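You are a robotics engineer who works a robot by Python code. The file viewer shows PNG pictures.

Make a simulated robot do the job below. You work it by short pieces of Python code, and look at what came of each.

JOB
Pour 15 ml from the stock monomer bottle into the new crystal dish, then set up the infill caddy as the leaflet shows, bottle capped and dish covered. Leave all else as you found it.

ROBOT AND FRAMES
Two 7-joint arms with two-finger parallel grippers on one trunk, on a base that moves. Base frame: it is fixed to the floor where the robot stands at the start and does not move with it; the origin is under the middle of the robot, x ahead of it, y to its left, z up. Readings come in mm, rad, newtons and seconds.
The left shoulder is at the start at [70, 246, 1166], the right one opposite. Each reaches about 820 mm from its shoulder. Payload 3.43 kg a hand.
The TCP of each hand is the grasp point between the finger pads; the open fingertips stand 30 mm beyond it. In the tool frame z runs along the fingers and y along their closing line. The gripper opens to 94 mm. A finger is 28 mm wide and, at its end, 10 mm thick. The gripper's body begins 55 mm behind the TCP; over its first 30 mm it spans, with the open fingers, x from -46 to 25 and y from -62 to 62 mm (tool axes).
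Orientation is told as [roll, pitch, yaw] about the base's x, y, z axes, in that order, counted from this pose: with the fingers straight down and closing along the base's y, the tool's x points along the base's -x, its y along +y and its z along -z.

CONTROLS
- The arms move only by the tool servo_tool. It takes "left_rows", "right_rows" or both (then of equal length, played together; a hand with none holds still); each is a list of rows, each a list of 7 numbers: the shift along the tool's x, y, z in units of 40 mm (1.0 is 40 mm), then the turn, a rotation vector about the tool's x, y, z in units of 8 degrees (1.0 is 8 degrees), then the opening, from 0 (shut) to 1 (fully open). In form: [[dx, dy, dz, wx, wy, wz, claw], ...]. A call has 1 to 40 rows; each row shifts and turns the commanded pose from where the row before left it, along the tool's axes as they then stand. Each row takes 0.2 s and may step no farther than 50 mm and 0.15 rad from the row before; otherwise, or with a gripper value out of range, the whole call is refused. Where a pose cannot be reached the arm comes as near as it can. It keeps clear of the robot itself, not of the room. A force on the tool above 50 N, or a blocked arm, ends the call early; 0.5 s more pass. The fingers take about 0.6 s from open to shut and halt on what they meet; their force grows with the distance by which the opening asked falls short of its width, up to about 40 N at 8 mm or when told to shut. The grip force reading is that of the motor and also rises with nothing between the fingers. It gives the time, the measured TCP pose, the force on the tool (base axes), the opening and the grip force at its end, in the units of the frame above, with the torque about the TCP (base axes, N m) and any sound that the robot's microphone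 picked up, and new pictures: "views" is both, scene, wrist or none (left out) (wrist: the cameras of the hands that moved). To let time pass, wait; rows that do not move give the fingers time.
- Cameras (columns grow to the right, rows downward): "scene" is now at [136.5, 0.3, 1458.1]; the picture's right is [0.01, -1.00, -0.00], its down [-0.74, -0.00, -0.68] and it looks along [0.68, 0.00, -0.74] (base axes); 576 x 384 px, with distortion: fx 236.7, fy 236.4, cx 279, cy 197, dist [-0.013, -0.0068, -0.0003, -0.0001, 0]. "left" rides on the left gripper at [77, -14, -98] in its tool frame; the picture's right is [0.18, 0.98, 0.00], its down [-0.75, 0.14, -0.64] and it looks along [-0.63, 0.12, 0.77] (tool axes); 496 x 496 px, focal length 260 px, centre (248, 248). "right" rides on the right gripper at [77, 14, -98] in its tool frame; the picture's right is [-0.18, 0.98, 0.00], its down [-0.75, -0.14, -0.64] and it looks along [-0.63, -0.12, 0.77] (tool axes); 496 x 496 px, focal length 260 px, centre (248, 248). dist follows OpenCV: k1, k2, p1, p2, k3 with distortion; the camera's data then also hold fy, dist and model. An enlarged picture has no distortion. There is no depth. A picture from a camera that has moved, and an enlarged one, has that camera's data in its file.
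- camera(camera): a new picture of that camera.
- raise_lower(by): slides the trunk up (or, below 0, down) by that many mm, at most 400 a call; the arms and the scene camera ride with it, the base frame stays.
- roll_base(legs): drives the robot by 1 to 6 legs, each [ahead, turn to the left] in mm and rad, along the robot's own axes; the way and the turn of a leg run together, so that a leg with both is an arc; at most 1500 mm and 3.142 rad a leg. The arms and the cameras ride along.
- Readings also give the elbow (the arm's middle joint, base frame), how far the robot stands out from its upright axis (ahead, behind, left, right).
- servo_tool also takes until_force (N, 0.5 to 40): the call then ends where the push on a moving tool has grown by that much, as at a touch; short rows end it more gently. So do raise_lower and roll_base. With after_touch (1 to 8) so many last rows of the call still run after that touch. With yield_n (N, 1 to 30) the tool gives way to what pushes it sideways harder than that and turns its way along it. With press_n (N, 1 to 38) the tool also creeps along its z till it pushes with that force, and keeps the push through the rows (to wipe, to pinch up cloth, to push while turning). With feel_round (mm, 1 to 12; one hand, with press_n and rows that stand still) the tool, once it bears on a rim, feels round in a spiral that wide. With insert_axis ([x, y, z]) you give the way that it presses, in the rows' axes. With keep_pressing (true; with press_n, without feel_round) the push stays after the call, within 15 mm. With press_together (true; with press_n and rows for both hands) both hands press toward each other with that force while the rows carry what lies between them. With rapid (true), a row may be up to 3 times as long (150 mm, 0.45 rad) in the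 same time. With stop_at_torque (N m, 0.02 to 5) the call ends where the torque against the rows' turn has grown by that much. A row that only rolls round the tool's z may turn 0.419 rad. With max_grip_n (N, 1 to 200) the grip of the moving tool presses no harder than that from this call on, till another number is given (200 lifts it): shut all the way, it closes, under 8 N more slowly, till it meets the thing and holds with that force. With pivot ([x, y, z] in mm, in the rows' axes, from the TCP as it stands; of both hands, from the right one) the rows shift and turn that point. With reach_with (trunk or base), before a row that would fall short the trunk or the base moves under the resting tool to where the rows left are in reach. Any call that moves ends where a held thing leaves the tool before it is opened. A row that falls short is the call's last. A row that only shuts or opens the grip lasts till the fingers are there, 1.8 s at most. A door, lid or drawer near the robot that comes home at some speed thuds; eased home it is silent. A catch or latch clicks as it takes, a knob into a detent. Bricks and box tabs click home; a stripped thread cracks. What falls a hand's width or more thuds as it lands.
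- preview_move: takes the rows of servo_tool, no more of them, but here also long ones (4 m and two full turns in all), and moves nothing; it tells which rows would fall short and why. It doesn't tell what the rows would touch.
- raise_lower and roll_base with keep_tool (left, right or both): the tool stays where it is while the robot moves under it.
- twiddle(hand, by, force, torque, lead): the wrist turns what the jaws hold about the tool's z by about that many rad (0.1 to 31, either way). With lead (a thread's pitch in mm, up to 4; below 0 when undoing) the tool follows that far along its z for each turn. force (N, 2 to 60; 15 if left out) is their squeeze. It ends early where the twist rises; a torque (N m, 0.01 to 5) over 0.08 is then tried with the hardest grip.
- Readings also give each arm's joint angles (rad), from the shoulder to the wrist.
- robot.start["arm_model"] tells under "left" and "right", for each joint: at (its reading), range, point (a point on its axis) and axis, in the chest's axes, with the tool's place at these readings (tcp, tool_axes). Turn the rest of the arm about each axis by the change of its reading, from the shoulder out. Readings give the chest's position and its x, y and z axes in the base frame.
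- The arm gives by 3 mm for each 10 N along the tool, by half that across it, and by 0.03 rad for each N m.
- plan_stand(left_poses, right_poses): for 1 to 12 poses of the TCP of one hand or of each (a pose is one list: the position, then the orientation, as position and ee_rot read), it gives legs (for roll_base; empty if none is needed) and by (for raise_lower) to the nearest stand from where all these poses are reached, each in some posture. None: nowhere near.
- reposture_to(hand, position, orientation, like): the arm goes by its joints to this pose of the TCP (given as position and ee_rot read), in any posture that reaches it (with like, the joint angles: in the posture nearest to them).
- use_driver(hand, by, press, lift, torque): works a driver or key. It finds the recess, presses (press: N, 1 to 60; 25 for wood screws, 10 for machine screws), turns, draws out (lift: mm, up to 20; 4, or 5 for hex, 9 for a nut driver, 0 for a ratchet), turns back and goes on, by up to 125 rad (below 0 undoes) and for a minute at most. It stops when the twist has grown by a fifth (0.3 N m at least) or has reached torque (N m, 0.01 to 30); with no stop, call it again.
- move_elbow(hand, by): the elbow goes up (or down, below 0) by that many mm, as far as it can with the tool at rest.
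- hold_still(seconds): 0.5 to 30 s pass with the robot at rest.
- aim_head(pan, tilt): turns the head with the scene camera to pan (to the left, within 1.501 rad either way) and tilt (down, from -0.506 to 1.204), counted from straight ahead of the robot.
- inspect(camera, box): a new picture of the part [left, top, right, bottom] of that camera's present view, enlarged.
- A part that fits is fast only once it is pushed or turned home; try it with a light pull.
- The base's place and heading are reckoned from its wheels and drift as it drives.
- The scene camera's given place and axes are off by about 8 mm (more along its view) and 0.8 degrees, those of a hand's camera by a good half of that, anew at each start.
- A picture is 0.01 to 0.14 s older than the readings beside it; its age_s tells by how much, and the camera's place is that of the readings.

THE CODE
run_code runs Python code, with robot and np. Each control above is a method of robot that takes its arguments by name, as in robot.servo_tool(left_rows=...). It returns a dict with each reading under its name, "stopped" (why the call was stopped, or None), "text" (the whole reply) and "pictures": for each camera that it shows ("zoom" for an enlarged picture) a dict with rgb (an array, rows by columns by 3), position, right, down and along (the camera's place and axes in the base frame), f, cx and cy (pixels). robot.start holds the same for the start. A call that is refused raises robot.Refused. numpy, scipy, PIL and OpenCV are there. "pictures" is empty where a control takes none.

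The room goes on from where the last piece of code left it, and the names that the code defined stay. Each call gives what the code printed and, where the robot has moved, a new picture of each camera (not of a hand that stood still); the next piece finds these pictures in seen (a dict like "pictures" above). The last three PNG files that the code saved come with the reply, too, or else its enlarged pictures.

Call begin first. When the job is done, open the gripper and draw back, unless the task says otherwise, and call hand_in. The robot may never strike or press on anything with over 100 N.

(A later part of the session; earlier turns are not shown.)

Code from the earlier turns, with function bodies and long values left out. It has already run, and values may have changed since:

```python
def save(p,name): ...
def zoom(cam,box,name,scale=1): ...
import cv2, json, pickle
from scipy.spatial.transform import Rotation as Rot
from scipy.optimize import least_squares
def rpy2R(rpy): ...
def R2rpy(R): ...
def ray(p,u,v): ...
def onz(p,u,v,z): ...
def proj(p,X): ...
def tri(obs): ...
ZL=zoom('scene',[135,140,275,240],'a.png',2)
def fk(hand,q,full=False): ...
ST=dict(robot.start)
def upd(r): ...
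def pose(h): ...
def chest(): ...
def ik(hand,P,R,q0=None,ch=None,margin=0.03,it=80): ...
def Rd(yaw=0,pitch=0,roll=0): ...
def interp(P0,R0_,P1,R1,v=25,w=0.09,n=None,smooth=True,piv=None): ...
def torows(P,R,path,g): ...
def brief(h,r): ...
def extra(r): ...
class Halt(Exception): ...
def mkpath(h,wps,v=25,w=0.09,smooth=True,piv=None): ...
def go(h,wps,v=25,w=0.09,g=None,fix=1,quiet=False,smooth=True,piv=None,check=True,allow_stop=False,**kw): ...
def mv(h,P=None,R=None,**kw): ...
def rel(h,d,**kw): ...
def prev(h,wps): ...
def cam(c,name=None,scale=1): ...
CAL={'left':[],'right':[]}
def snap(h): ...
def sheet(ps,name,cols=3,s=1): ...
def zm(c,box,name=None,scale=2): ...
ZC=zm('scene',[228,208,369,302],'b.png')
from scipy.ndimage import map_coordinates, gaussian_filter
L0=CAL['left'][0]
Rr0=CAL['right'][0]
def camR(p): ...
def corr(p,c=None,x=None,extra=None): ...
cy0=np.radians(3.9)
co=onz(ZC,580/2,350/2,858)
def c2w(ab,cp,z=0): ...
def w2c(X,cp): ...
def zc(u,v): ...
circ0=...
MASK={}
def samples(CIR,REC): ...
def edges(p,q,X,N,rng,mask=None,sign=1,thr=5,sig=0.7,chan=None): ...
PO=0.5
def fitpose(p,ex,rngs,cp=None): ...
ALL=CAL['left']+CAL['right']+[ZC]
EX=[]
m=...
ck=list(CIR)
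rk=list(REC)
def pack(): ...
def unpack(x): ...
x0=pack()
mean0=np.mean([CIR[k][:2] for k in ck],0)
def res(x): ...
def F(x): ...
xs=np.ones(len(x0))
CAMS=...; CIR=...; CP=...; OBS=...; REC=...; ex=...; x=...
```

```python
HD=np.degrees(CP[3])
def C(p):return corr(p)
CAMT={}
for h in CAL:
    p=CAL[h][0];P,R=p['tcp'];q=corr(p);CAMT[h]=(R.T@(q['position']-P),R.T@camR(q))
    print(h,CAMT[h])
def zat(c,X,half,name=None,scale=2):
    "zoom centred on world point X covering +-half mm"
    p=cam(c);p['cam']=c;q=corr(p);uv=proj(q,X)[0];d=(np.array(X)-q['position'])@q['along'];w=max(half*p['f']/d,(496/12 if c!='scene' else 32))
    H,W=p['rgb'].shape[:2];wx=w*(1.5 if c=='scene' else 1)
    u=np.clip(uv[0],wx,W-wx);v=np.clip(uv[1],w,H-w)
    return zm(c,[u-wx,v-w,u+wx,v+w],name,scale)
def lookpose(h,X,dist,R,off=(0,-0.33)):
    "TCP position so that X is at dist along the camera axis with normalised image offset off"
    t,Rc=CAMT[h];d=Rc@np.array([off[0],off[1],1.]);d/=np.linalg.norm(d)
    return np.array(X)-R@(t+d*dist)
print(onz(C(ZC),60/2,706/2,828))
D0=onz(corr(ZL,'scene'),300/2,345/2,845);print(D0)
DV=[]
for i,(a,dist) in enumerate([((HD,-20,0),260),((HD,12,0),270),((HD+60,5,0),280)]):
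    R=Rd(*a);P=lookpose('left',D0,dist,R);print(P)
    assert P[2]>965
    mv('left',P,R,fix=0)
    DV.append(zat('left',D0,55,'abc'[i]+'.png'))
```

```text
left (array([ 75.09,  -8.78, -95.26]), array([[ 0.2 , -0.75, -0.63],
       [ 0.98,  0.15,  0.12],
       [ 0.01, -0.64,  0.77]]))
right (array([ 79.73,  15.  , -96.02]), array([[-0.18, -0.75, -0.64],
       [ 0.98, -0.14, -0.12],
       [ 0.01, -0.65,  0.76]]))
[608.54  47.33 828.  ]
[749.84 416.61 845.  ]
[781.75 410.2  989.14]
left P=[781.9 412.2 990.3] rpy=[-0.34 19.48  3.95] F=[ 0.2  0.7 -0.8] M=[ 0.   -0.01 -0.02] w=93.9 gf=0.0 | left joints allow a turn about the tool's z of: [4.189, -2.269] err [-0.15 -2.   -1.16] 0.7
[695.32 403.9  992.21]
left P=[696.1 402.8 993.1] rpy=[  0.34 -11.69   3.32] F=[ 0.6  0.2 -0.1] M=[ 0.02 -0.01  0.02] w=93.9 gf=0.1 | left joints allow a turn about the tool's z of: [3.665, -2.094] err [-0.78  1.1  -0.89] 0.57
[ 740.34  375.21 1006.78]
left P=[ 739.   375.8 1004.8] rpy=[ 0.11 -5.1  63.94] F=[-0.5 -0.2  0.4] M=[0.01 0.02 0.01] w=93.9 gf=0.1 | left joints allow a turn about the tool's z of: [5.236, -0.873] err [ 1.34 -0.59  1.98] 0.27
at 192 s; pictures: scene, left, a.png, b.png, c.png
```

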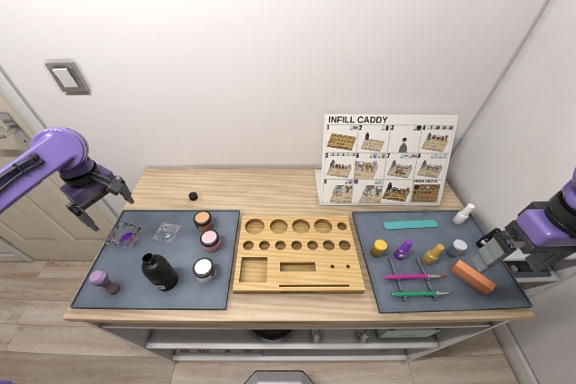

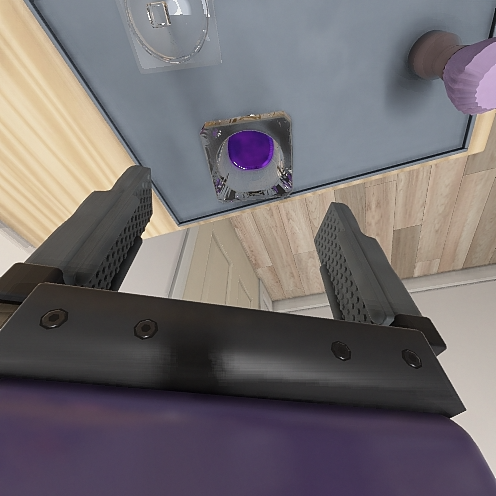

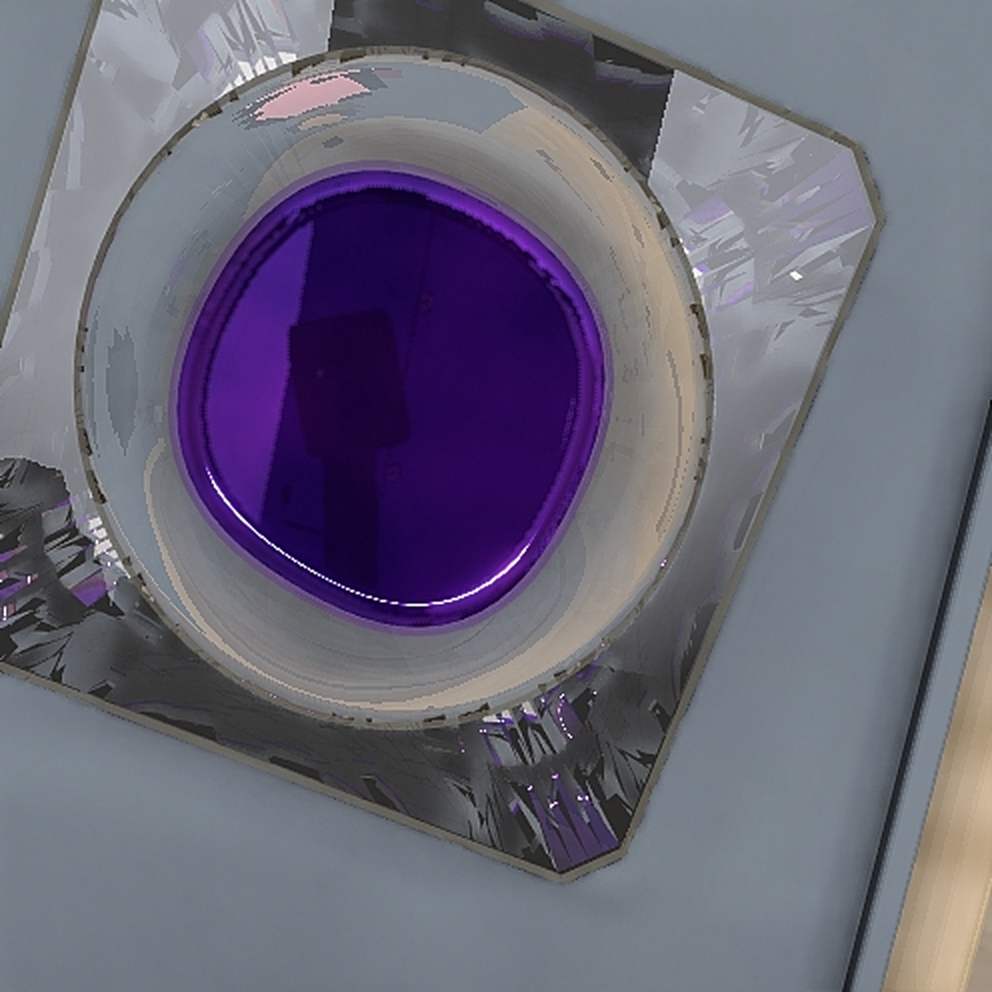

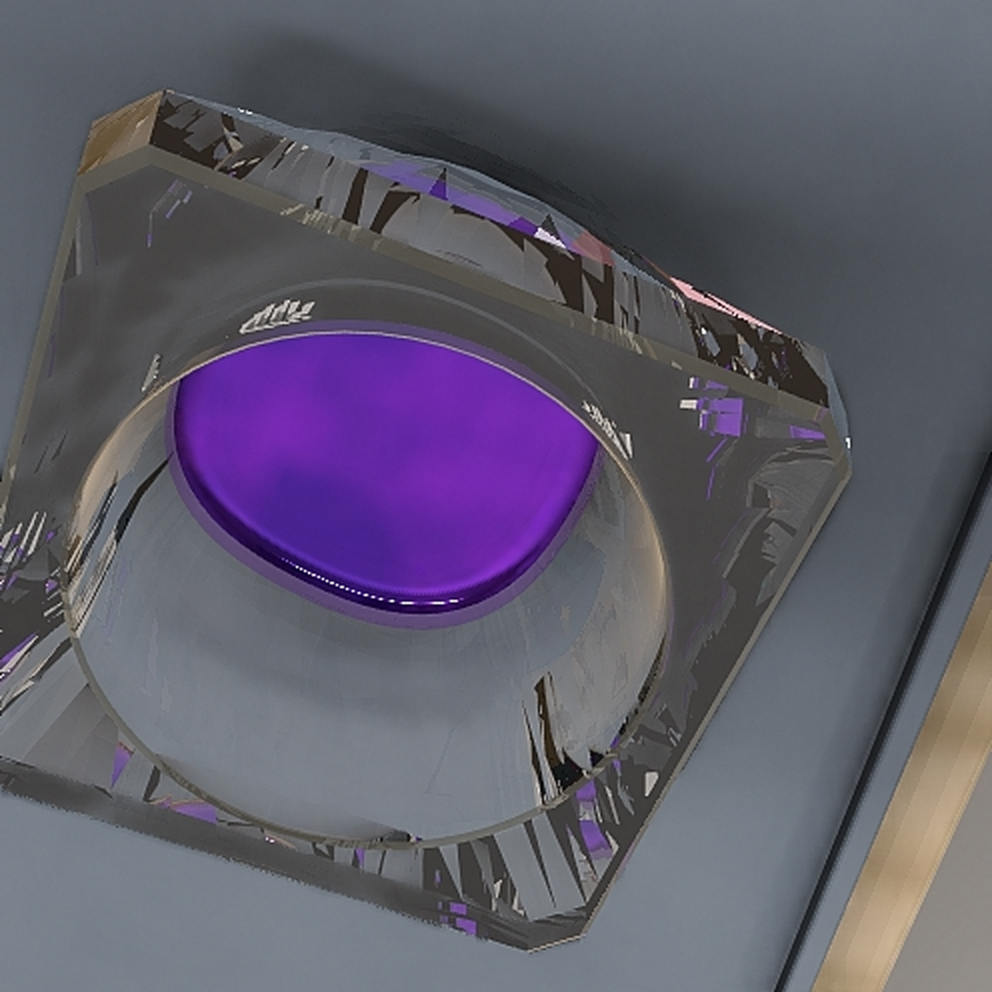

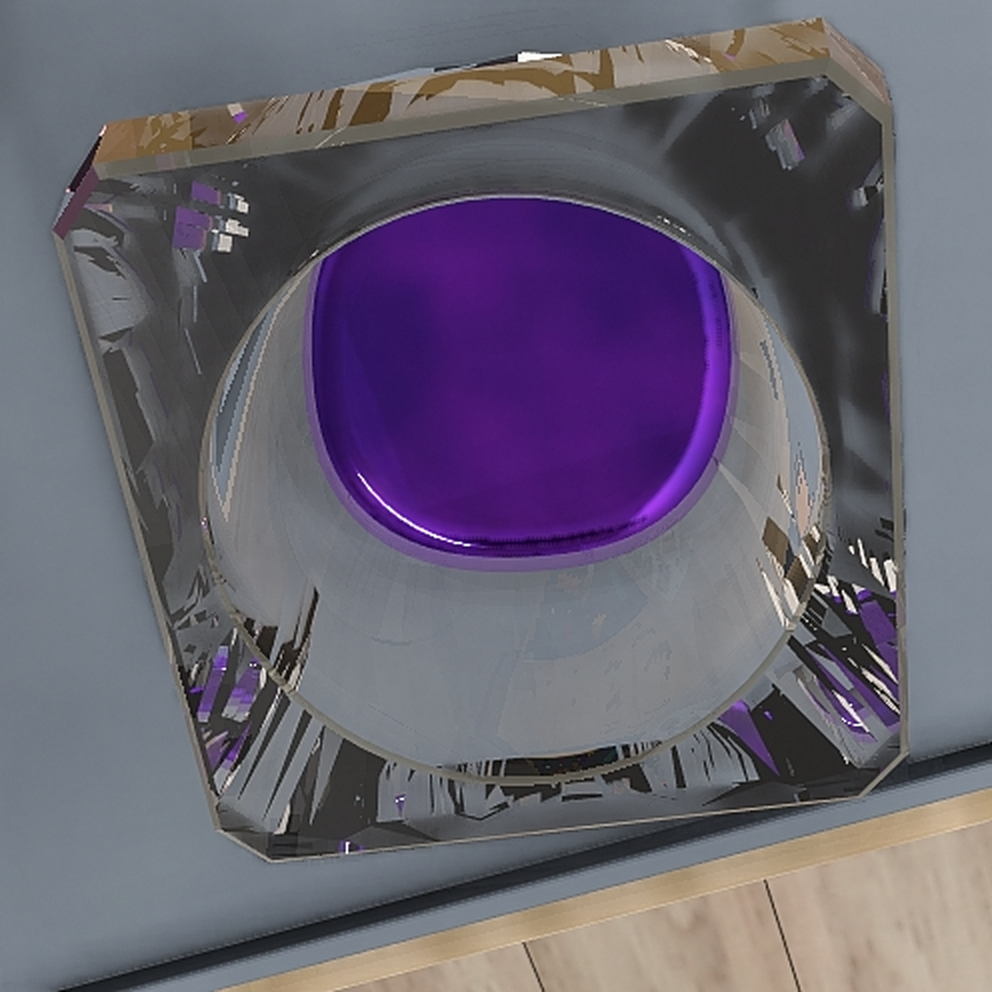

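```python
def T(*obs):
    X,e=tri([(corr(p),u/2,v/2) for p,u,v in obs]);print(X,e);return X
A_,B_,C_=DV
c1=T((A_,858,143),(C_,908,752));c2=T((A_,886,218),(B_,851,465),(C_,862,797));c3=T((A_,628,858),(B_,585,937),(C_,270,862));c4=T((A_,563,882),(B_,530,952),(C_,218,830))
def fitcirc(obs,x0,fixz=None,fixr=None):
    def f(x):
        z=x[2] if fixz is None else fixz;r=x[3] if fixr is None else fixr
        return np.r_[[np.linalg.norm(onz(corr(p),u/2,v/2,z)[:2]-x[:2])-r for p,pts in obs for u,v in pts],(x-np.array(x0))*1e-4]
    s=least_squares(f,np.array(x0,float));print('circle',s.x,'rms',np.sqrt(np.mean(s.fun[:-4]**2)).round(2));return s.x
rim=fitcirc([(A_,[(80,380),(385,52),(709,400),(410,724),(165,152),(622,150),(600,650),(165,620)]),(B_,[(66,590),(365,332),(667,590),(390,845),(160,772),(570,410)]),(C_,[(203,490),(505,197),(827,480),(540,779),(300,700),(740,700)])],[740,400,870,25])
# purple outline
PUR=[]
for p in DV:
    im=p['rgb'].astype(int);m=((im[...,2]-im[...,1]>55)&(im[...,0]>im[...,1])).astype(np.uint8)
    m=cv2.morphologyEx(m,cv2.MORPH_CLOSE,np.ones((5,5),np.uint8));m=cv2.morphologyEx(m,cv2.MORPH_OPEN,np.ones((9,9),np.uint8))
    c=max(cv2.findContours(m,cv2.RETR_EXTERNAL,cv2.CHAIN_APPROX_NONE)[0],key=cv2.contourArea)
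    PUR.append(cv2.convexHull(c)[:,0,:]+.5)
for z in (834,836,838,840,842,844,846):
    out=[]
    for p,c in zip(DV,PUR):
        X=np.array([onz(corr(p),u,v,z) for u,v in c])-rim[:3];out.append(np.r_[X[:,0].min(),X[:,0].max(),X[:,1].min(),X[:,1].max()])
    print(z,*out)
```

```text
[710.5  439.64 876.85] [0.12 0.12]
[716.08 443.73 877.72] [0.25 0.21 0.3 ]
[779.95 436.29 878.51] [0.38 0.52 0.71]
[783.9  430.68 878.75] [0.12 0.5  0.58]
circle [743.66 403.12 879.47  29.92] rms 0.44
834 [-23.5   23.87 -23.59  23.94] [ -3.54  32.11 -22.78  24.74] [-22.4   25.27 -14.15  28.49]
836 [-23.33  23.7  -23.43  23.75] [ -4.69  30.66 -22.72  24.4 ] [-22.47  24.83 -14.87  27.44]
838 [-23.15  23.53 -23.27  23.56] [ -5.83  29.21 -22.66  24.06] [-22.54  24.4  -15.59  26.4 ]
840 [-22.98  23.35 -23.11  23.37] [ -6.98  27.76 -22.6   23.72] [-22.61  23.96 -16.3   25.36]
842 [-22.8   23.18 -22.95  23.17] [ -8.13  26.31 -22.53  23.38] [-22.68  23.52 -17.02  24.31]
844 [-22.62  23.   -22.79  22.98] [ -9.28  24.86 -22.47  23.04] [-22.75  23.08 -17.74  23.27]
846 [-22.45  22.83 -22.63  22.79] [-10.43  23.41 -22.41  22.7 ] [-22.83  22.64 -18.45  22.22]
at 192 s; pictures: none, as the robot has not moved
```

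```python
mv('left',[600,420,1100],Rd(HD,0),fix=0,quiet=True)
SB=zm('scene',[105,235,216,309],'a.png')
B0=onz(corr(SB),490/2,350/2,930);
SL=zm('scene',[140,180,251,254],'b.png')
R=Rd(HD-60,10);P=lookpose('left',[625,235,900],330,R);print(P)
mv('left',P,R,fix=0)
BV1=zat('left',[625,235,905],85,'c.png')
```

```text
[ 568.94  295.33 1100.12]
left P=[ 569.5  296.9 1100.5] rpy=[ -0.17  -9.34 -56.21] F=[ 0.5 -0.1  0.4] M=[ 0.   -0.02  0.03] w=93.9 gf=0.0 | left joints allow a turn about the tool's z of: [3.491, -2.793] err [-0.56 -1.57 -0.38] 0.68
at 199 s; pictures: scene, left, a.png, b.png, c.png
```

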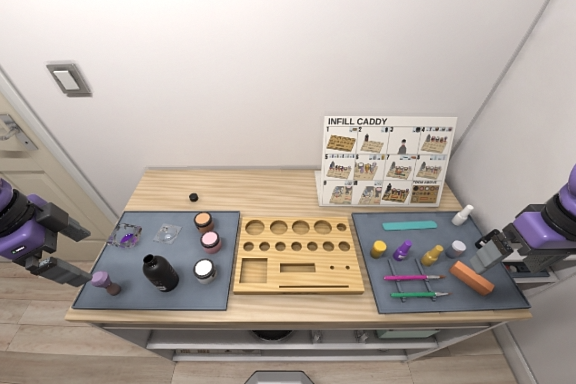

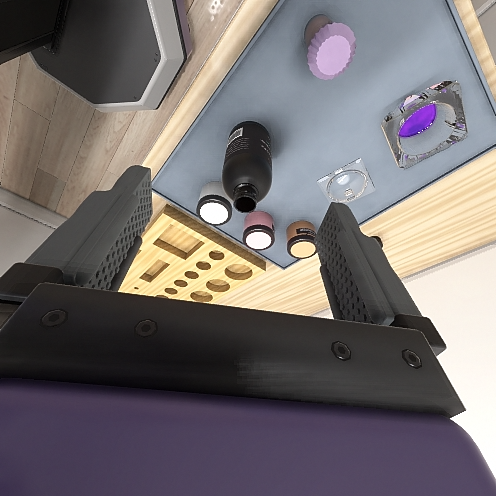

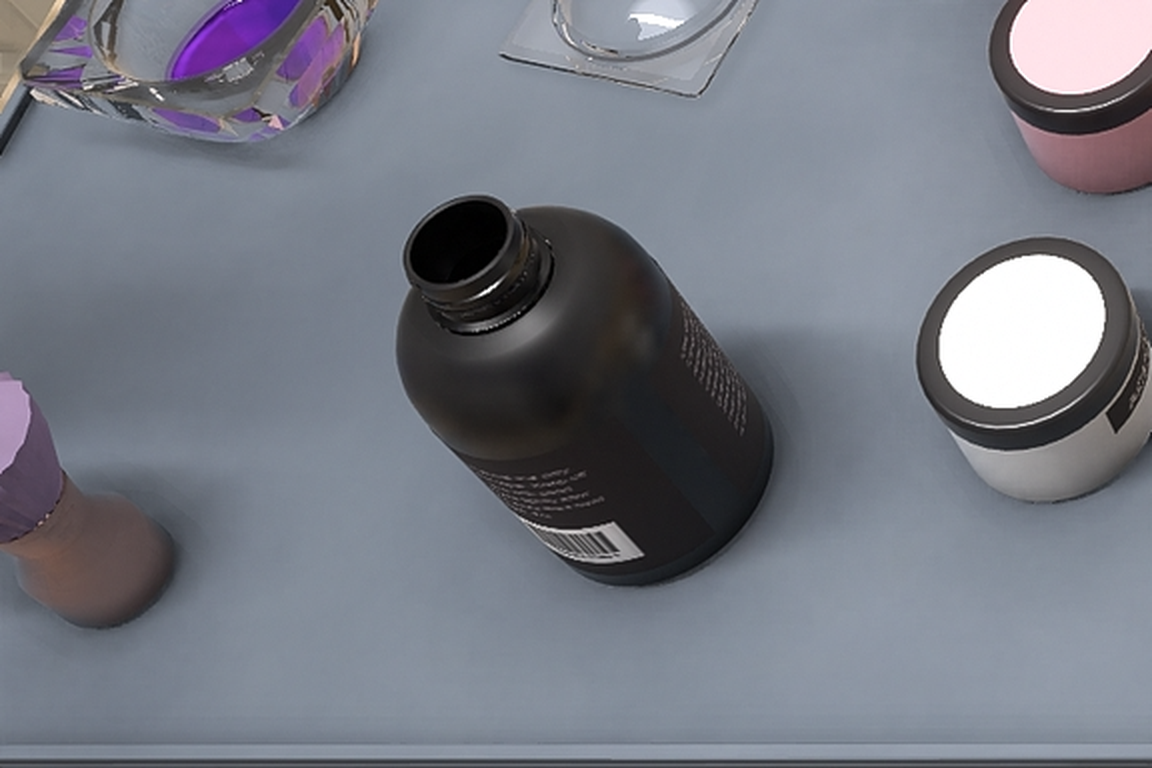

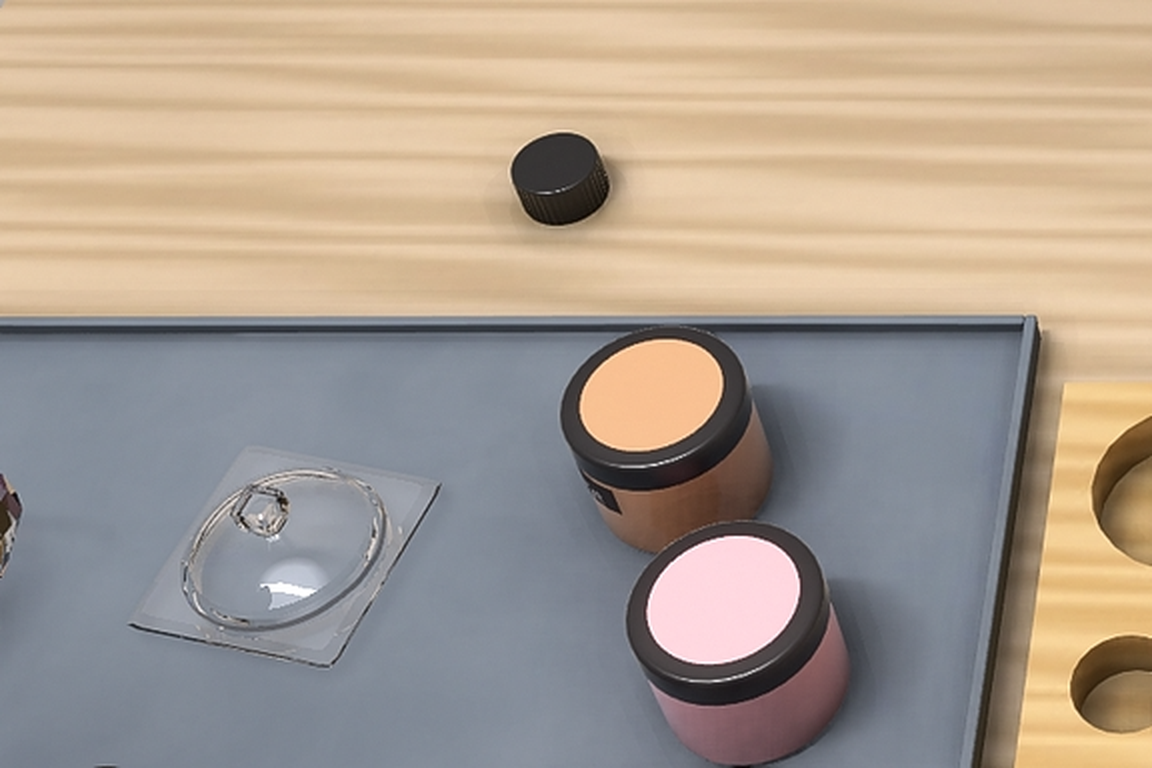

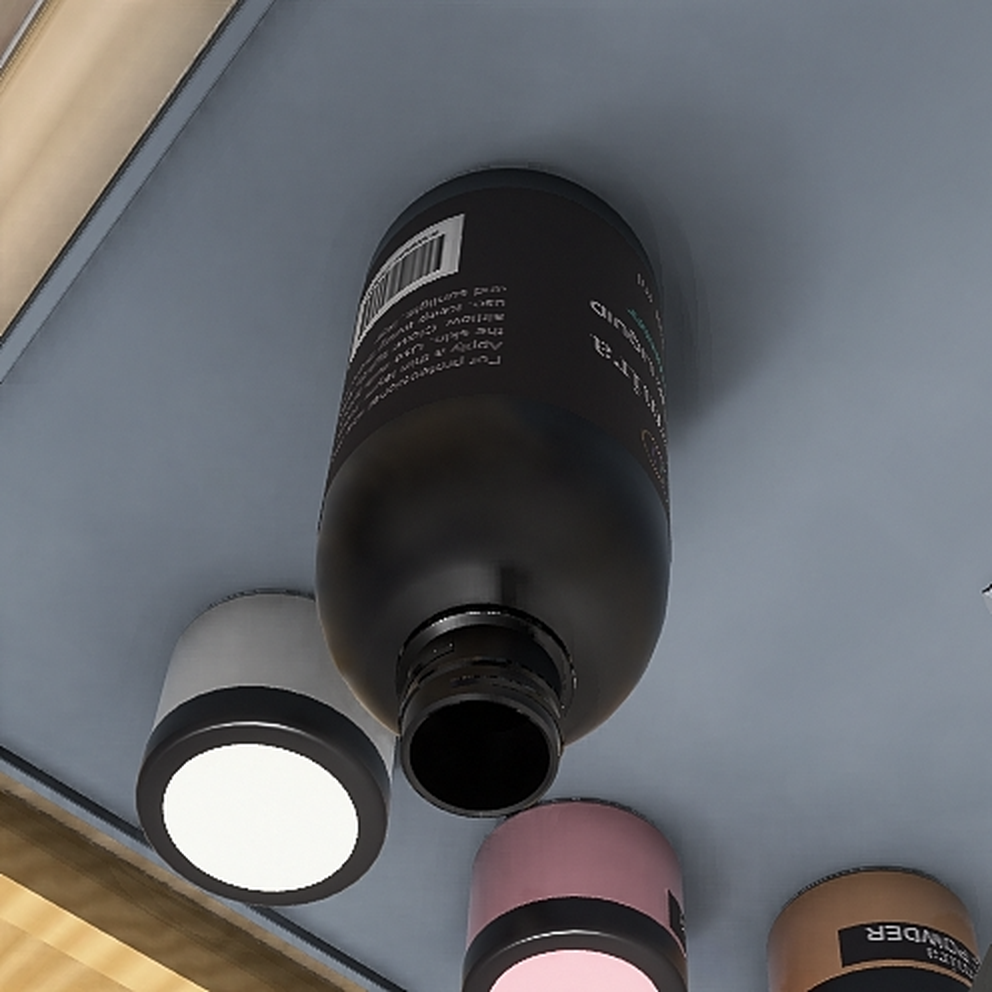

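```python
mouth=fitcirc([(SB,[(408,258),(470,199),(511,230),(448,282),(428,216),(490,270)]),(BV1,[(403,752),(480,694),(557,755),(480,813),(425,712),(535,797)])],[620,240,965,11])
cap0=onz(corr(SL),557/2,162/2,845);print(cap0)
R=Rd(HD,5);P=lookpose('left',cap0,250,R);print(P)
mv('left',[680,230,1060],Rd(HD,0),fix=0,quiet=True)
BV2=zat('left',[720,140,880],130,'a.png')
mv('left',P,R,fix=0)
KV1=zat('left',cap0,25,None)
R=Rd(HD-70,10);P=lookpose('left',cap0,250,R);print(P)
mv('left',P,R,fix=0)
KV2=zat('left',cap0,25,None)
sheet([KV1,KV2],'b.png',2,1)
```

```text
circle [626.73 233.74 970.75  11.17] rms 0.42
[939.21 259.88 845.  ]
[911.78 250.27 979.98]
left P=[910.2 249.9 978.6] rpy=[-0.29 -4.87  3.55] F=[0.2 0.1 0.3] M=[ 0.02 -0.04 -0.02] w=93.9 gf=0.0 | left joints allow a turn about the tool's z of: [4.014, -2.094] err [1.58 0.37 1.38] 0.37
[916.11 293.04 977.03]
left P=[916.8 292.2 979.2] rpy=[  0.52  -9.8  -65.89] F=[-0.3  0.4  0. ] M=[0. 0. 0.] w=93.9 gf=0.1 | left joints allow a turn about the tool's z of: [2.443, -3.665] err [-0.69  0.84 -2.17] 0.72
at 210 s; pictures: scene, left, a.png, b.png
```

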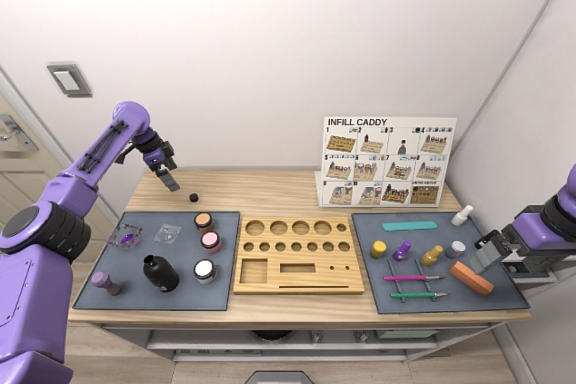

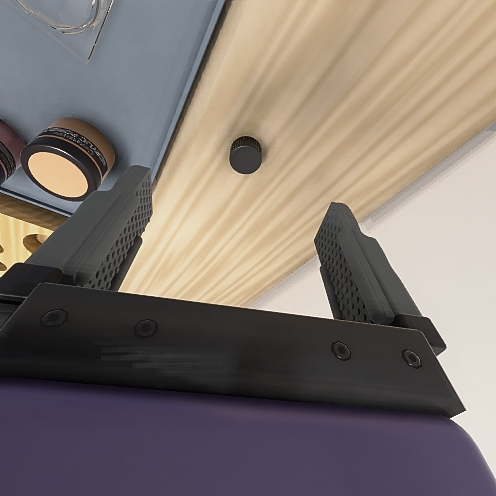

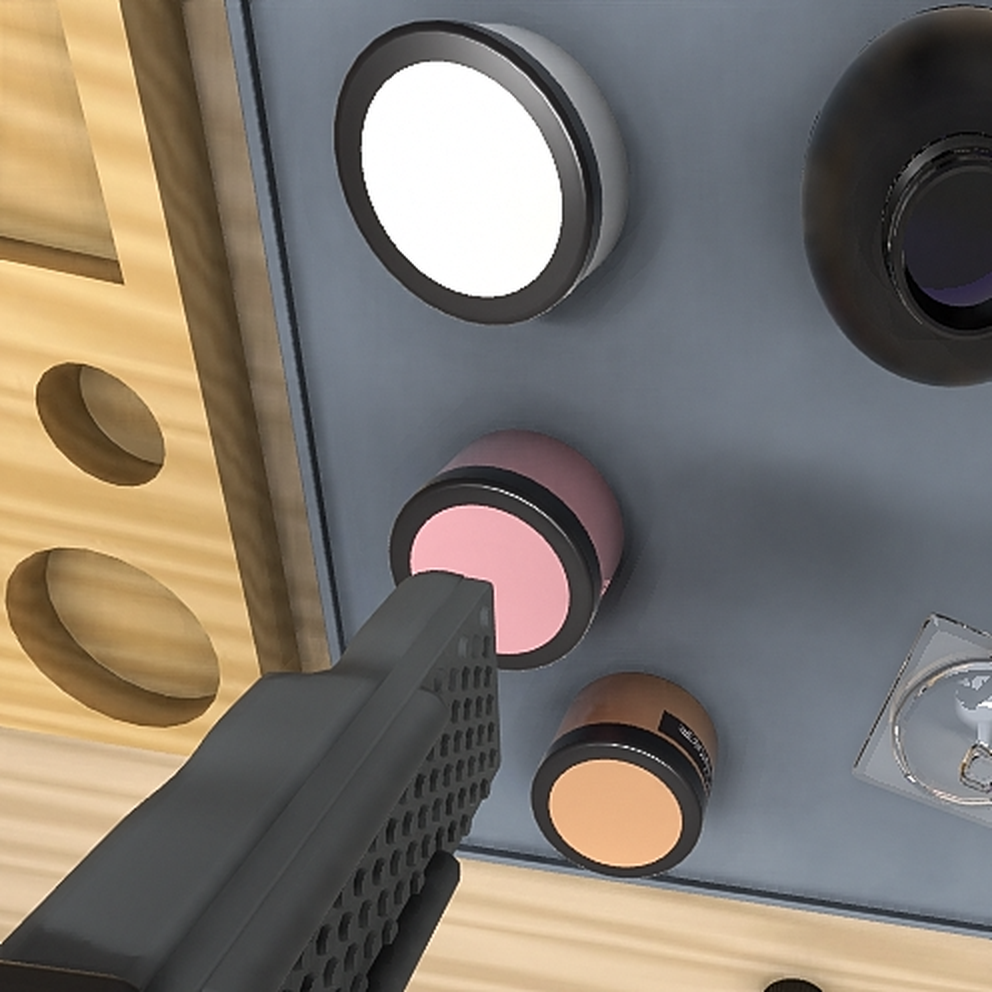

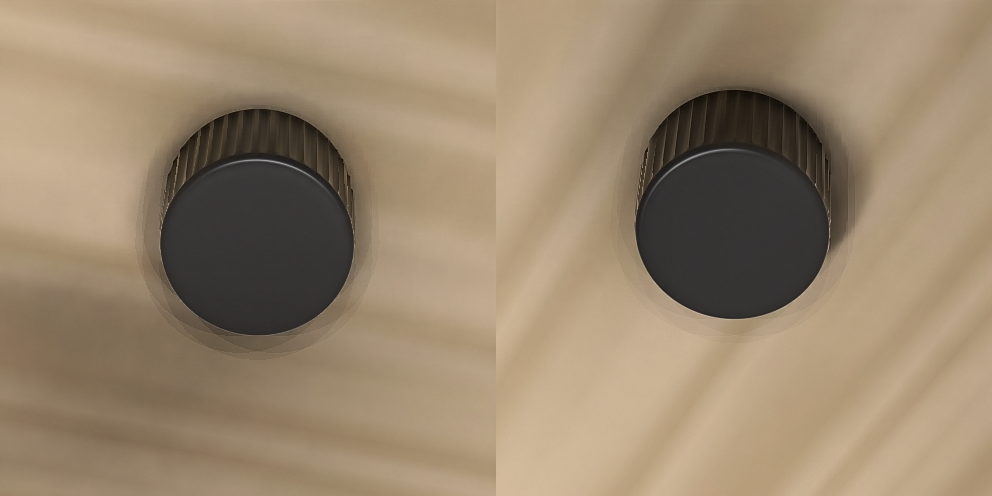

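```python
def x2(l):return [(2*u,2*v) for u,v in l]
CAP=fitcirc([(KV1,x2([(161,245),(354,240),(258,335),(258,156)])),(KV2,x2([(140,228),(334,235),(238,318),(238,145)])),(SL,[(512,172),(602,152),(562,133),(550,194)])],[939,260,845,14])
def zof(p,u,v,c,r):
    zs=np.arange(800,1000,.1);o,d=ray(corr(p),u/2,v/2);X=o+np.outer((zs-o[2])/d[2],d);e=np.linalg.norm(X[:,:2]-c[:2],axis=1)-r
    k=np.where(np.diff(np.sign(e))!=0)[0];return zs[k].round(1) if len(k) else ('min',zs[np.argmin(np.abs(e))],np.abs(e).min())
print('cap bottom',zof(KV1,516,216,CAP,CAP[3]),zof(KV2,476,178,CAP,CAP[3]),zof(SL,560,225,CAP,CAP[3]))
def autocirc(views,x0,sign=-1,rngs=(8,4,2),thr=8,fixz=False,fixr=False,arc=None,chan=None):
    x=np.array(x0,float);t=np.arange(48)/48*2*np.pi;N=np.stack([np.cos(t),np.sin(t),0*t],1)
    for rng in rngs:
        ob=[]
        for p in views:
            q=corr(p);ok,e,n=edges(p,q,x[:3]+x[3]*N,N,rng,MASK.get(p['cam']) if abs(p['f']-260.2)<1 else None,sign,thr,chan=chan);ob.append((q,ok,e,n,((x[:3]-q['position'])@q['along'])/p['f']))
        f=lambda y:np.r_[np.concatenate([((proj(q,y[:3]+y[3]*N[ok])-e[ok])*n[ok]).sum(1)*s for q,ok,e,n,s in ob]),(y[2]-x0[2])*(30 if fixz else .01),(y[3]-x0[3])*(30 if fixr else .01)]
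        s=least_squares(f,x,loss='cauchy',f_scale=.5);x=s.x
    print('auto',x,[int(o[1].sum()) for o in ob],np.median(np.abs(s.fun)).round(2));return x
JW=fitcirc([(SB,[(940,342),(1035,254),(1105,315),(1008,408)]),(BV1,[(163,810),(252,744),(358,828),(270,891)]),(BV2,[(361,155),(437,61),(563,208),(488,297)])],[640,120,880,20])
JW=autocirc([SB,BV1,BV2],JW,rngs=(4,2))
JP=fitcirc([(SL,[(647,612),(738,535),(800,588),(712,664)]),(BV2,[(411,555),(470,504),(569,600),(515,653)])],[720,120,880,20]);JP=autocirc([SL,BV2],JP,rngs=(4,2))
JT=fitcirc([(SL,[(580,405),(665,338),(723,385),(640,451)]),(BV2,[(549,805),(608,759),(683,820),(625,866)])],[800,150,880,20]);JT=autocirc([SL,BV2],JT,rngs=(4,2))
def sil(p,u,v,c):
    o,d=ray(corr(p),u/2,v/2);t=-((o[:2]-c[:2])@d[:2])/(d[:2]@d[:2]);X=o+t*d;return np.array([np.linalg.norm(X[:2]-c[:2]),X[2]])
print('bottle r',sil(BV1,335,420,mouth),sil(BV1,666,420,mouth),sil(SB,470,470,mouth),sil(SB,715,345,mouth))
print('bottle bottom',zof(BV1,510,168,mouth,27.5),zof(SB,660,583,mouth,27.5),'label top',zof(BV1,500,394,mouth,28.3))
print('jar r',sil(BV1,170,665,JW),sil(SB,960,465,JW),'lid',np.linalg.norm(onz(corr(BV1),260/2,905/2,JW[2]-1)[:2]-JW[:2]),'bottom',zof(BV1,270,592,JW,24.5),zof(SB,1060,500,JW,24.5))
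print('caddy floor',zof(ZC,230,123,c2w(CIR['bottle'][:2],CP)[0],30.3),zof(ZC,415,128,c2w(CIR['pink'][:2],CP)[0],27.9),zof(ZC,428,301,c2w(CIR['black'][:2],CP)[0],15.75),zof(ZC,812,299,c2w(CIR['goldcyl'][:2],CP)[0],17),zof(ZC,915,153,c2w(CIR['duster'][:2],CP)[0],14.9))
for z in(828,832,835,838,841,844):print(z,w2c(onz(corr(ZC),220/2,432/2,z),CP)[0]-(REC['dish'][0]+REC['dish'][2]),w2c(onz(corr(ZC),560/2,473/2,z),CP)[0]-(REC['block'][0]+REC['block'][2]))
```

```text
circle [938.17 260.4  845.13  14.76] rms 0.86
cap bottom [830.5] [826.7] [802.5 829.6]
circle [653.06 132.25 884.94  21.12] rms 0.42
auto [652.91 132.24 884.9   21.07] [48, 48, 48] 0.23
circle [743.18 139.78 884.81  21.06] rms 0.38
auto [743.33 139.85 884.59  21.1 ] [48, 37] 0.18
circle [813.07 180.54 883.83  21.14] rms 0.48
auto [812.96 180.48 884.01  21.09] [48, 48] 0.2
bottle r [ 29.88 889.57] [ 29.25 880.59] [ 29.77 900.63] [ 28.3 875.2]
bottle bottom [836.] [834.9] label top [816.8 918. ]
jar r [ 25.96 842.75] [ 29.06 844.52] lid 27.116781370099588 bottom [836.5] [834.5]
caddy floor [838.2 919.4] [837.9 915.3] [838.6 891.6] [838.1 890.5] [838.7 876.3]
828 5.565221335318277 5.323918589815364
832 3.5213120625973247 3.3797772509053985
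835 1.9883801080564396 1.9216712467231574
838 0.45544815351566825 0.46356524254068177
841 -1.077483801025103 -0.9945407616415594
844 -2.6104157555657608 -2.4526467658239213
at 210 s; pictures: none, as the robot has not moved
```

```python
mv('left',[800,260,1080],Rd(HD-20,0),fix=0,quiet=True)
MV=[]
for ang in (14,22,30):
    R=Rd(HD,ang-21);P=lookpose('left',mouth[:3],175,R);print(P)
    mv('left',P,R,fix=0,quiet=True)
    MV.append(zat('left',mouth[:3],20))
sheet([np.clip(255*(p['rgb']/255.)**0.5,0,255).astype(np.uint8) for p in MV],'a.png',3)
```

```text
[ 646.22  232.17 1036.14]
[ 636.95  231.57 1038.19]
[ 627.49  230.95 1038.94]
at 218 s; pictures: scene, left, a.png
```

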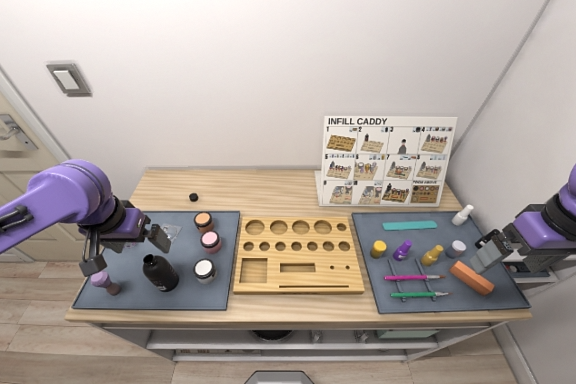

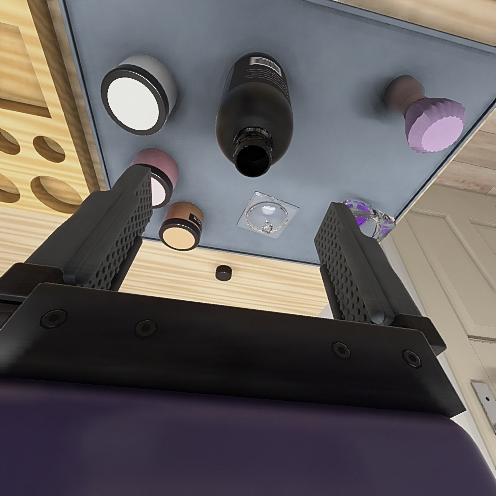

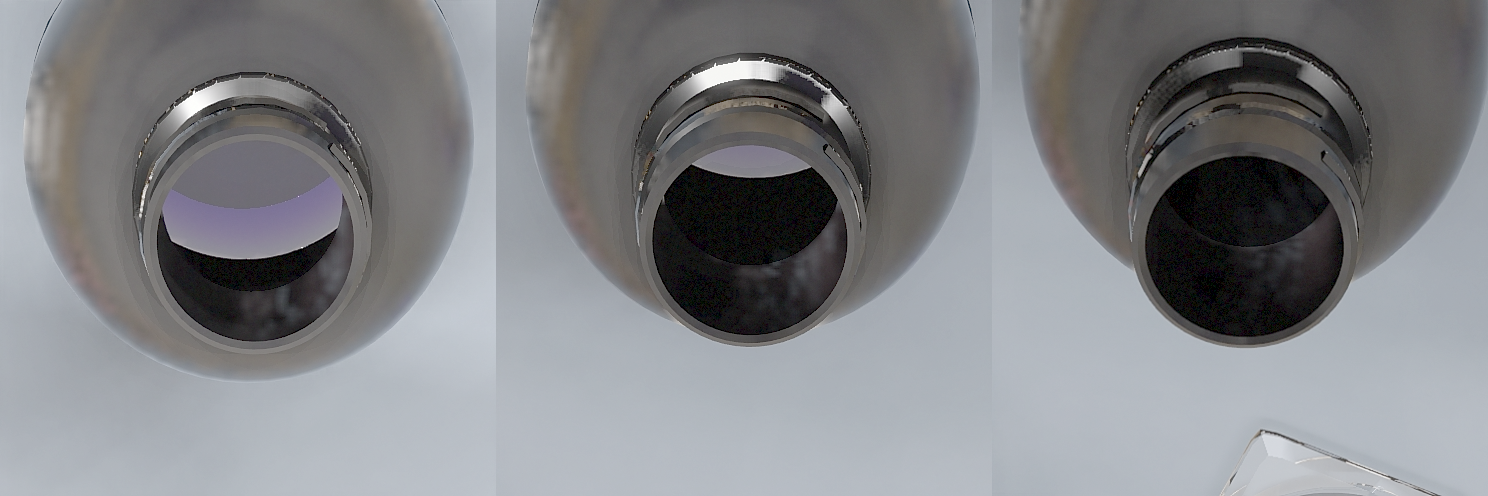

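```python
mouth=fitcirc([(MV[0],x2([(146,245),(362,245),(252,133),(252,354)])),(MV[1],x2([(642-496,240),(858-496,240),(750-496,136),(750-496,346)])),(MV[2],x2([(1136-992,248),(1353-992,248),(1245-992,148),(1245-992,347)])),(BV1,[(403,752),(480,694),(557,755),(480,813),(425,712),(535,797)])],[620,240,965,11])
inner=fitcirc([(MV[0],x2([(157,243),(353,243),(252,141),(252,341)])),(MV[1],x2([(653-496,240),(847-496,240),(750-496,145),(750-496,335)])),(MV[2],x2([(1145-992,247),(1342-992,247),(1245-992,156),(1245-992,337)]))],[620,240,965,11])
for r_ in(26,27,28):
    print(r_,[zof(MV[0],2*u,2*v,mouth,r_) for u,v in[(172,241),(250,259),(338,229)]],[zof(MV[1],2*u,2*v,mouth,r_) for u,v in[(196,166),(253,177),(314,166)]],'bottom',zof(MV[0],490,418,mouth,r_))
print('ring',zof(MV[2],2*(1245-992),2*42,mouth,13.5),sil(MV[2],2*(1128-992),2*150,mouth),sil(MV[2],2*(1372-992),2*150,mouth),'neck end',zof(MV[2],2*(1245-992),2*246,mouth,inner[3]))
print('body',sil(MV[0],50,300,mouth),sil(MV[0],946,280,mouth))
```

```text
circle [626.33 234.15 971.5   11.41] rms 0.2
circle [625.57 233.92 972.87  10.3 ] rms 0.17
26 [array([879.2]), array([880.]), array([881.])] [array([883.5]), array([882.7]), array([881.9])] bottom [847.]
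27 [array([875.1]), array([876.4]), array([876.9])] [array([880.7]), array([880.1]), array([879.1])] bottom [842.8]
28 [array([871.1]), array([872.7]), array([872.9])] [array([878.]), array([877.4]), array([876.4])] bottom [838.6]
ring [892.2 952.9] [ 13.67 955.55] [ 13.87 952.95] neck end [953.1 988.3]
body [ 25.04 985.61] [ 24.18 991.9 ]
at 218 s; pictures: none, as the robot has not moved
```

```python
BOT=np.array([626.3,234.1,834.3]);BH=137.5
def hv(yaw):return np.array([np.cos(np.radians(yaw)),np.sin(np.radians(yaw)),0])
UP=np.array([0,0,1.])
gy=-25;Rg=Rd(gy,55);Pg=BOT+UP*72
PSI=-45
def pourpose(th,lipz,lipxy=None,Rb=None):
    R=Rd(PSI,55-th);Ru=Rd(PSI,55)
    lip_t=Ru.T@(UP*(BH-72)+hv(PSI)*11.4)
    L=np.r_[rim[:2] if lipxy is None else lipxy,lipz]
    return L-R@lip_t,R
seq=[(Pg-hv(gy)*25+UP*130,Rg),(Pg-hv(gy)*25+UP*40,Rg),(Pg,Rg),(Pg+UP*130,Rg),pourpose(0,1090),pourpose(40,1010),pourpose(70,930),pourpose(90,908)]
q=None
for P,R in seq:
    q,e1,e2,el=ik('left',P,R,q);print(P,round(e1,1),round(e2,3),q,el)
prev('left',seq)
# volume model of the bottle
zz=np.arange(2,137.5,.5);rr=np.interp(zz,[2,88,98,106,112,116,118,137.5],[27,27,25.8,22.5,18,13,10.3,10.3])
def Vth(th):
    t=np.radians(th);d=np.clip((10.3*np.sin(t)-(137.5-zz)*np.cos(t))/np.sin(t)/rr,-1,1)
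    return (rr**2*(np.arccos(d)-d*np.sqrt(1-d*d))).sum()*.5/1000
print([(t,round(Vth(t))) for t in(60,70,75,78,80,82,84,86,88,90)])
```

```text
[ 603.64  244.67 1036.3 ] 36.5 0.075 [ 2.37  2.37  0.93  2.48 -1.24 -1.27  0.02] [ 182.    371.28 1021.63]
[603.64 244.67 946.3 ] 17.2 0.032 [ 2.24  2.54  0.68  2.48 -1.55 -0.99 -0.25] [ 140.82  328.92 1010.67]
[626.3 234.1 906.3] 0.0 0.0 [ 2.29  2.53  0.49  2.46 -1.79 -0.91 -0.19] [150.96 326.31 997.53]
[ 626.3  234.1 1036.3] 30.2 0.06 [ 2.61  2.41  0.73  2.48 -1.37 -1.41  0.16] [220.06 363.34 985.15]
[ 735.6   411.18 1024.5 ] 0.1 0.0 [ 2.94  1.94  0.43  1.61 -0.71 -1.46 -0.6 ] [ 306.79  434.23 1073.4 ]
[707.71 439.07 967.15] 0.0 0.0 [ 2.72  1.46  0.29  1.61 -0.85 -1.48 -0.39] [ 341.05  448.44 1194.74]
[697.38 449.4  918.31] 0.1 0.0 [ 2.36  0.98  0.24  1.53 -0.83 -1.43 -0.24] [ 440.4  403.8 1267.8]
[697.34 449.43 919.4 ] 0.0 0.0 [ 2.18  0.71  0.21  1.42 -0.72 -1.62 -0.09] [ 504.66  355.27 1274.24]
left hand would fall short: row 3, 4, 5, 6, 7, 8, 9, 10 (row 3: joint 4 at its end (1 is at the shoulder); short by 5.0 mm and 0.122 rad; another posture of the arm reaches the last pose; with reach_with the robot looks for a place from which the rows are in reach)
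[(60, 235), (70, 210), (75, 184), (78, 162), (80, 146), (82, 129), (84, 112), (86, 95), (88, 79), (90, 63)]
at 218 s; pictures: scene
```

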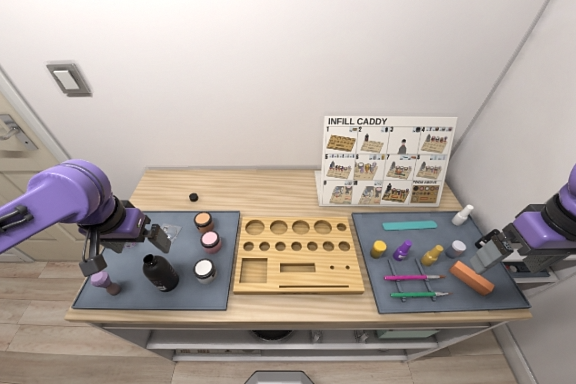

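```python
mv('left',[660,300,1060],Rd(-20,10),fix=0,quiet=True)
DU1=zat('left',[610,380,890],60,'a.png',1)
r=upd(robot.raise_lower(by=85,keep_tool='left'));print(r['stopped'],ST['chest position'],ST['trunk travel left (down, up)'])
DU2=zat('scene',[610,380,890],60,'b.png',1)
gy=-38;Rg=Rd(gy,55)
seq=[(Pg-hv(gy)*25+UP*130,Rg),(Pg-hv(gy)*25+UP*40,Rg),(Pg,Rg),(Pg+UP*110,Rg),pourpose(0,1090),pourpose(40,1010),pourpose(70,930),pourpose(90,908)]
q=None
for P,R in seq:
    q,e1,e2,el=ik('left',P,R,q);print(P,round(e1,1),round(e2,3),q,el)
prev('left',seq)
```

```text
None [263.3, -92.1, 1256.5] [-836.0, 4.0]
[ 606.6   249.49 1036.3 ] 0.0 0.0 [ 1.84  2.22  0.96  2.44 -1.17 -0.73 -0.6 ] [ 155.89  393.29 1198.28]
[606.6  249.49 946.3 ] 0.0 0.0 [ 1.95  2.14  0.6   2.26 -1.21 -0.52 -0.88] [ 177.92  402.32 1181.07]
[626.3 234.1 906.3] 0.0 0.0 [ 2.13  1.99  0.31  2.16 -1.25 -0.33 -0.93] [ 221.99  420.54 1173.98]
[ 626.3  234.1 1016.3] 0.0 0.0 [ 1.81  2.07  0.89  2.4  -1.28 -0.56 -0.56] [ 190.53  416.13 1210.44]
[ 735.6   411.18 1024.5 ] 0.0 0.0 [ 2.18  1.62  0.64  1.53 -0.29 -1.01 -1.21] [ 315.19  448.77 1239.07]
[707.71 439.07 967.15] 0.1 0.0 [ 2.11  1.44  0.68  1.56 -0.95 -1.22 -0.54] [ 358.34  446.28 1264.91]
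[697.38 449.4  918.31] 0.0 0.0 [ 1.94  1.07  0.57  1.43 -1.04 -1.37 -0.21] [ 453.17  413.65 1288.73]
[697.34 449.43 919.4 ] 0.0 0.0 [ 1.84  0.81  0.5   1.28 -0.93 -1.61 -0.03] [ 514.19  370.44 1287.22]
every row is in reach
at 222 s; pictures: scene, right, left, a.png, b.png
```

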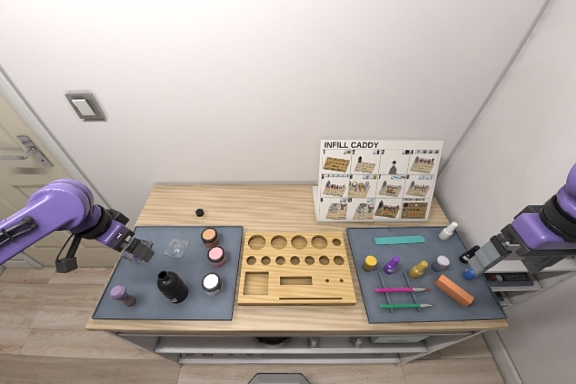

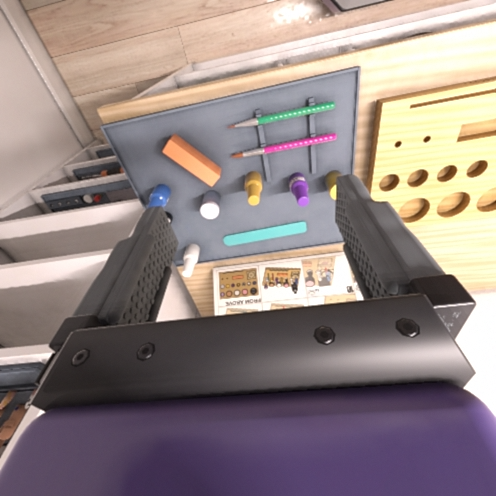

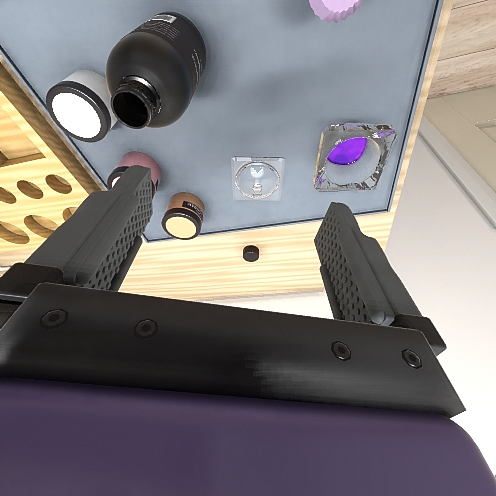

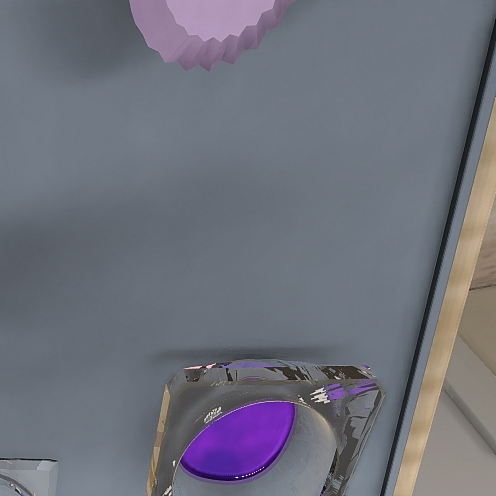

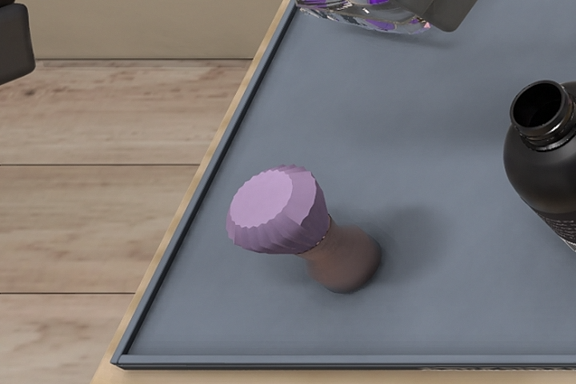

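```python
d0=onz(corr(DU2),260,198,920);print(d0)
DUV=[]
for a in((HD,0),(-70,20)):
    R=Rd(*a);P=lookpose('left',d0-UP*40,270,R);print(P)
    mv('left',P,R,fix=0,quiet=True);DUV.append(zat('left',d0-UP*35,55))
sheet(DUV,'a.png',2,1.5)
```

```text
[594.89 372.89 920.  ]
[ 572.11  362.25 1035.48]
[ 560.58  440.42 1018.09]
at 230 s; pictures: scene, left, a.png
```

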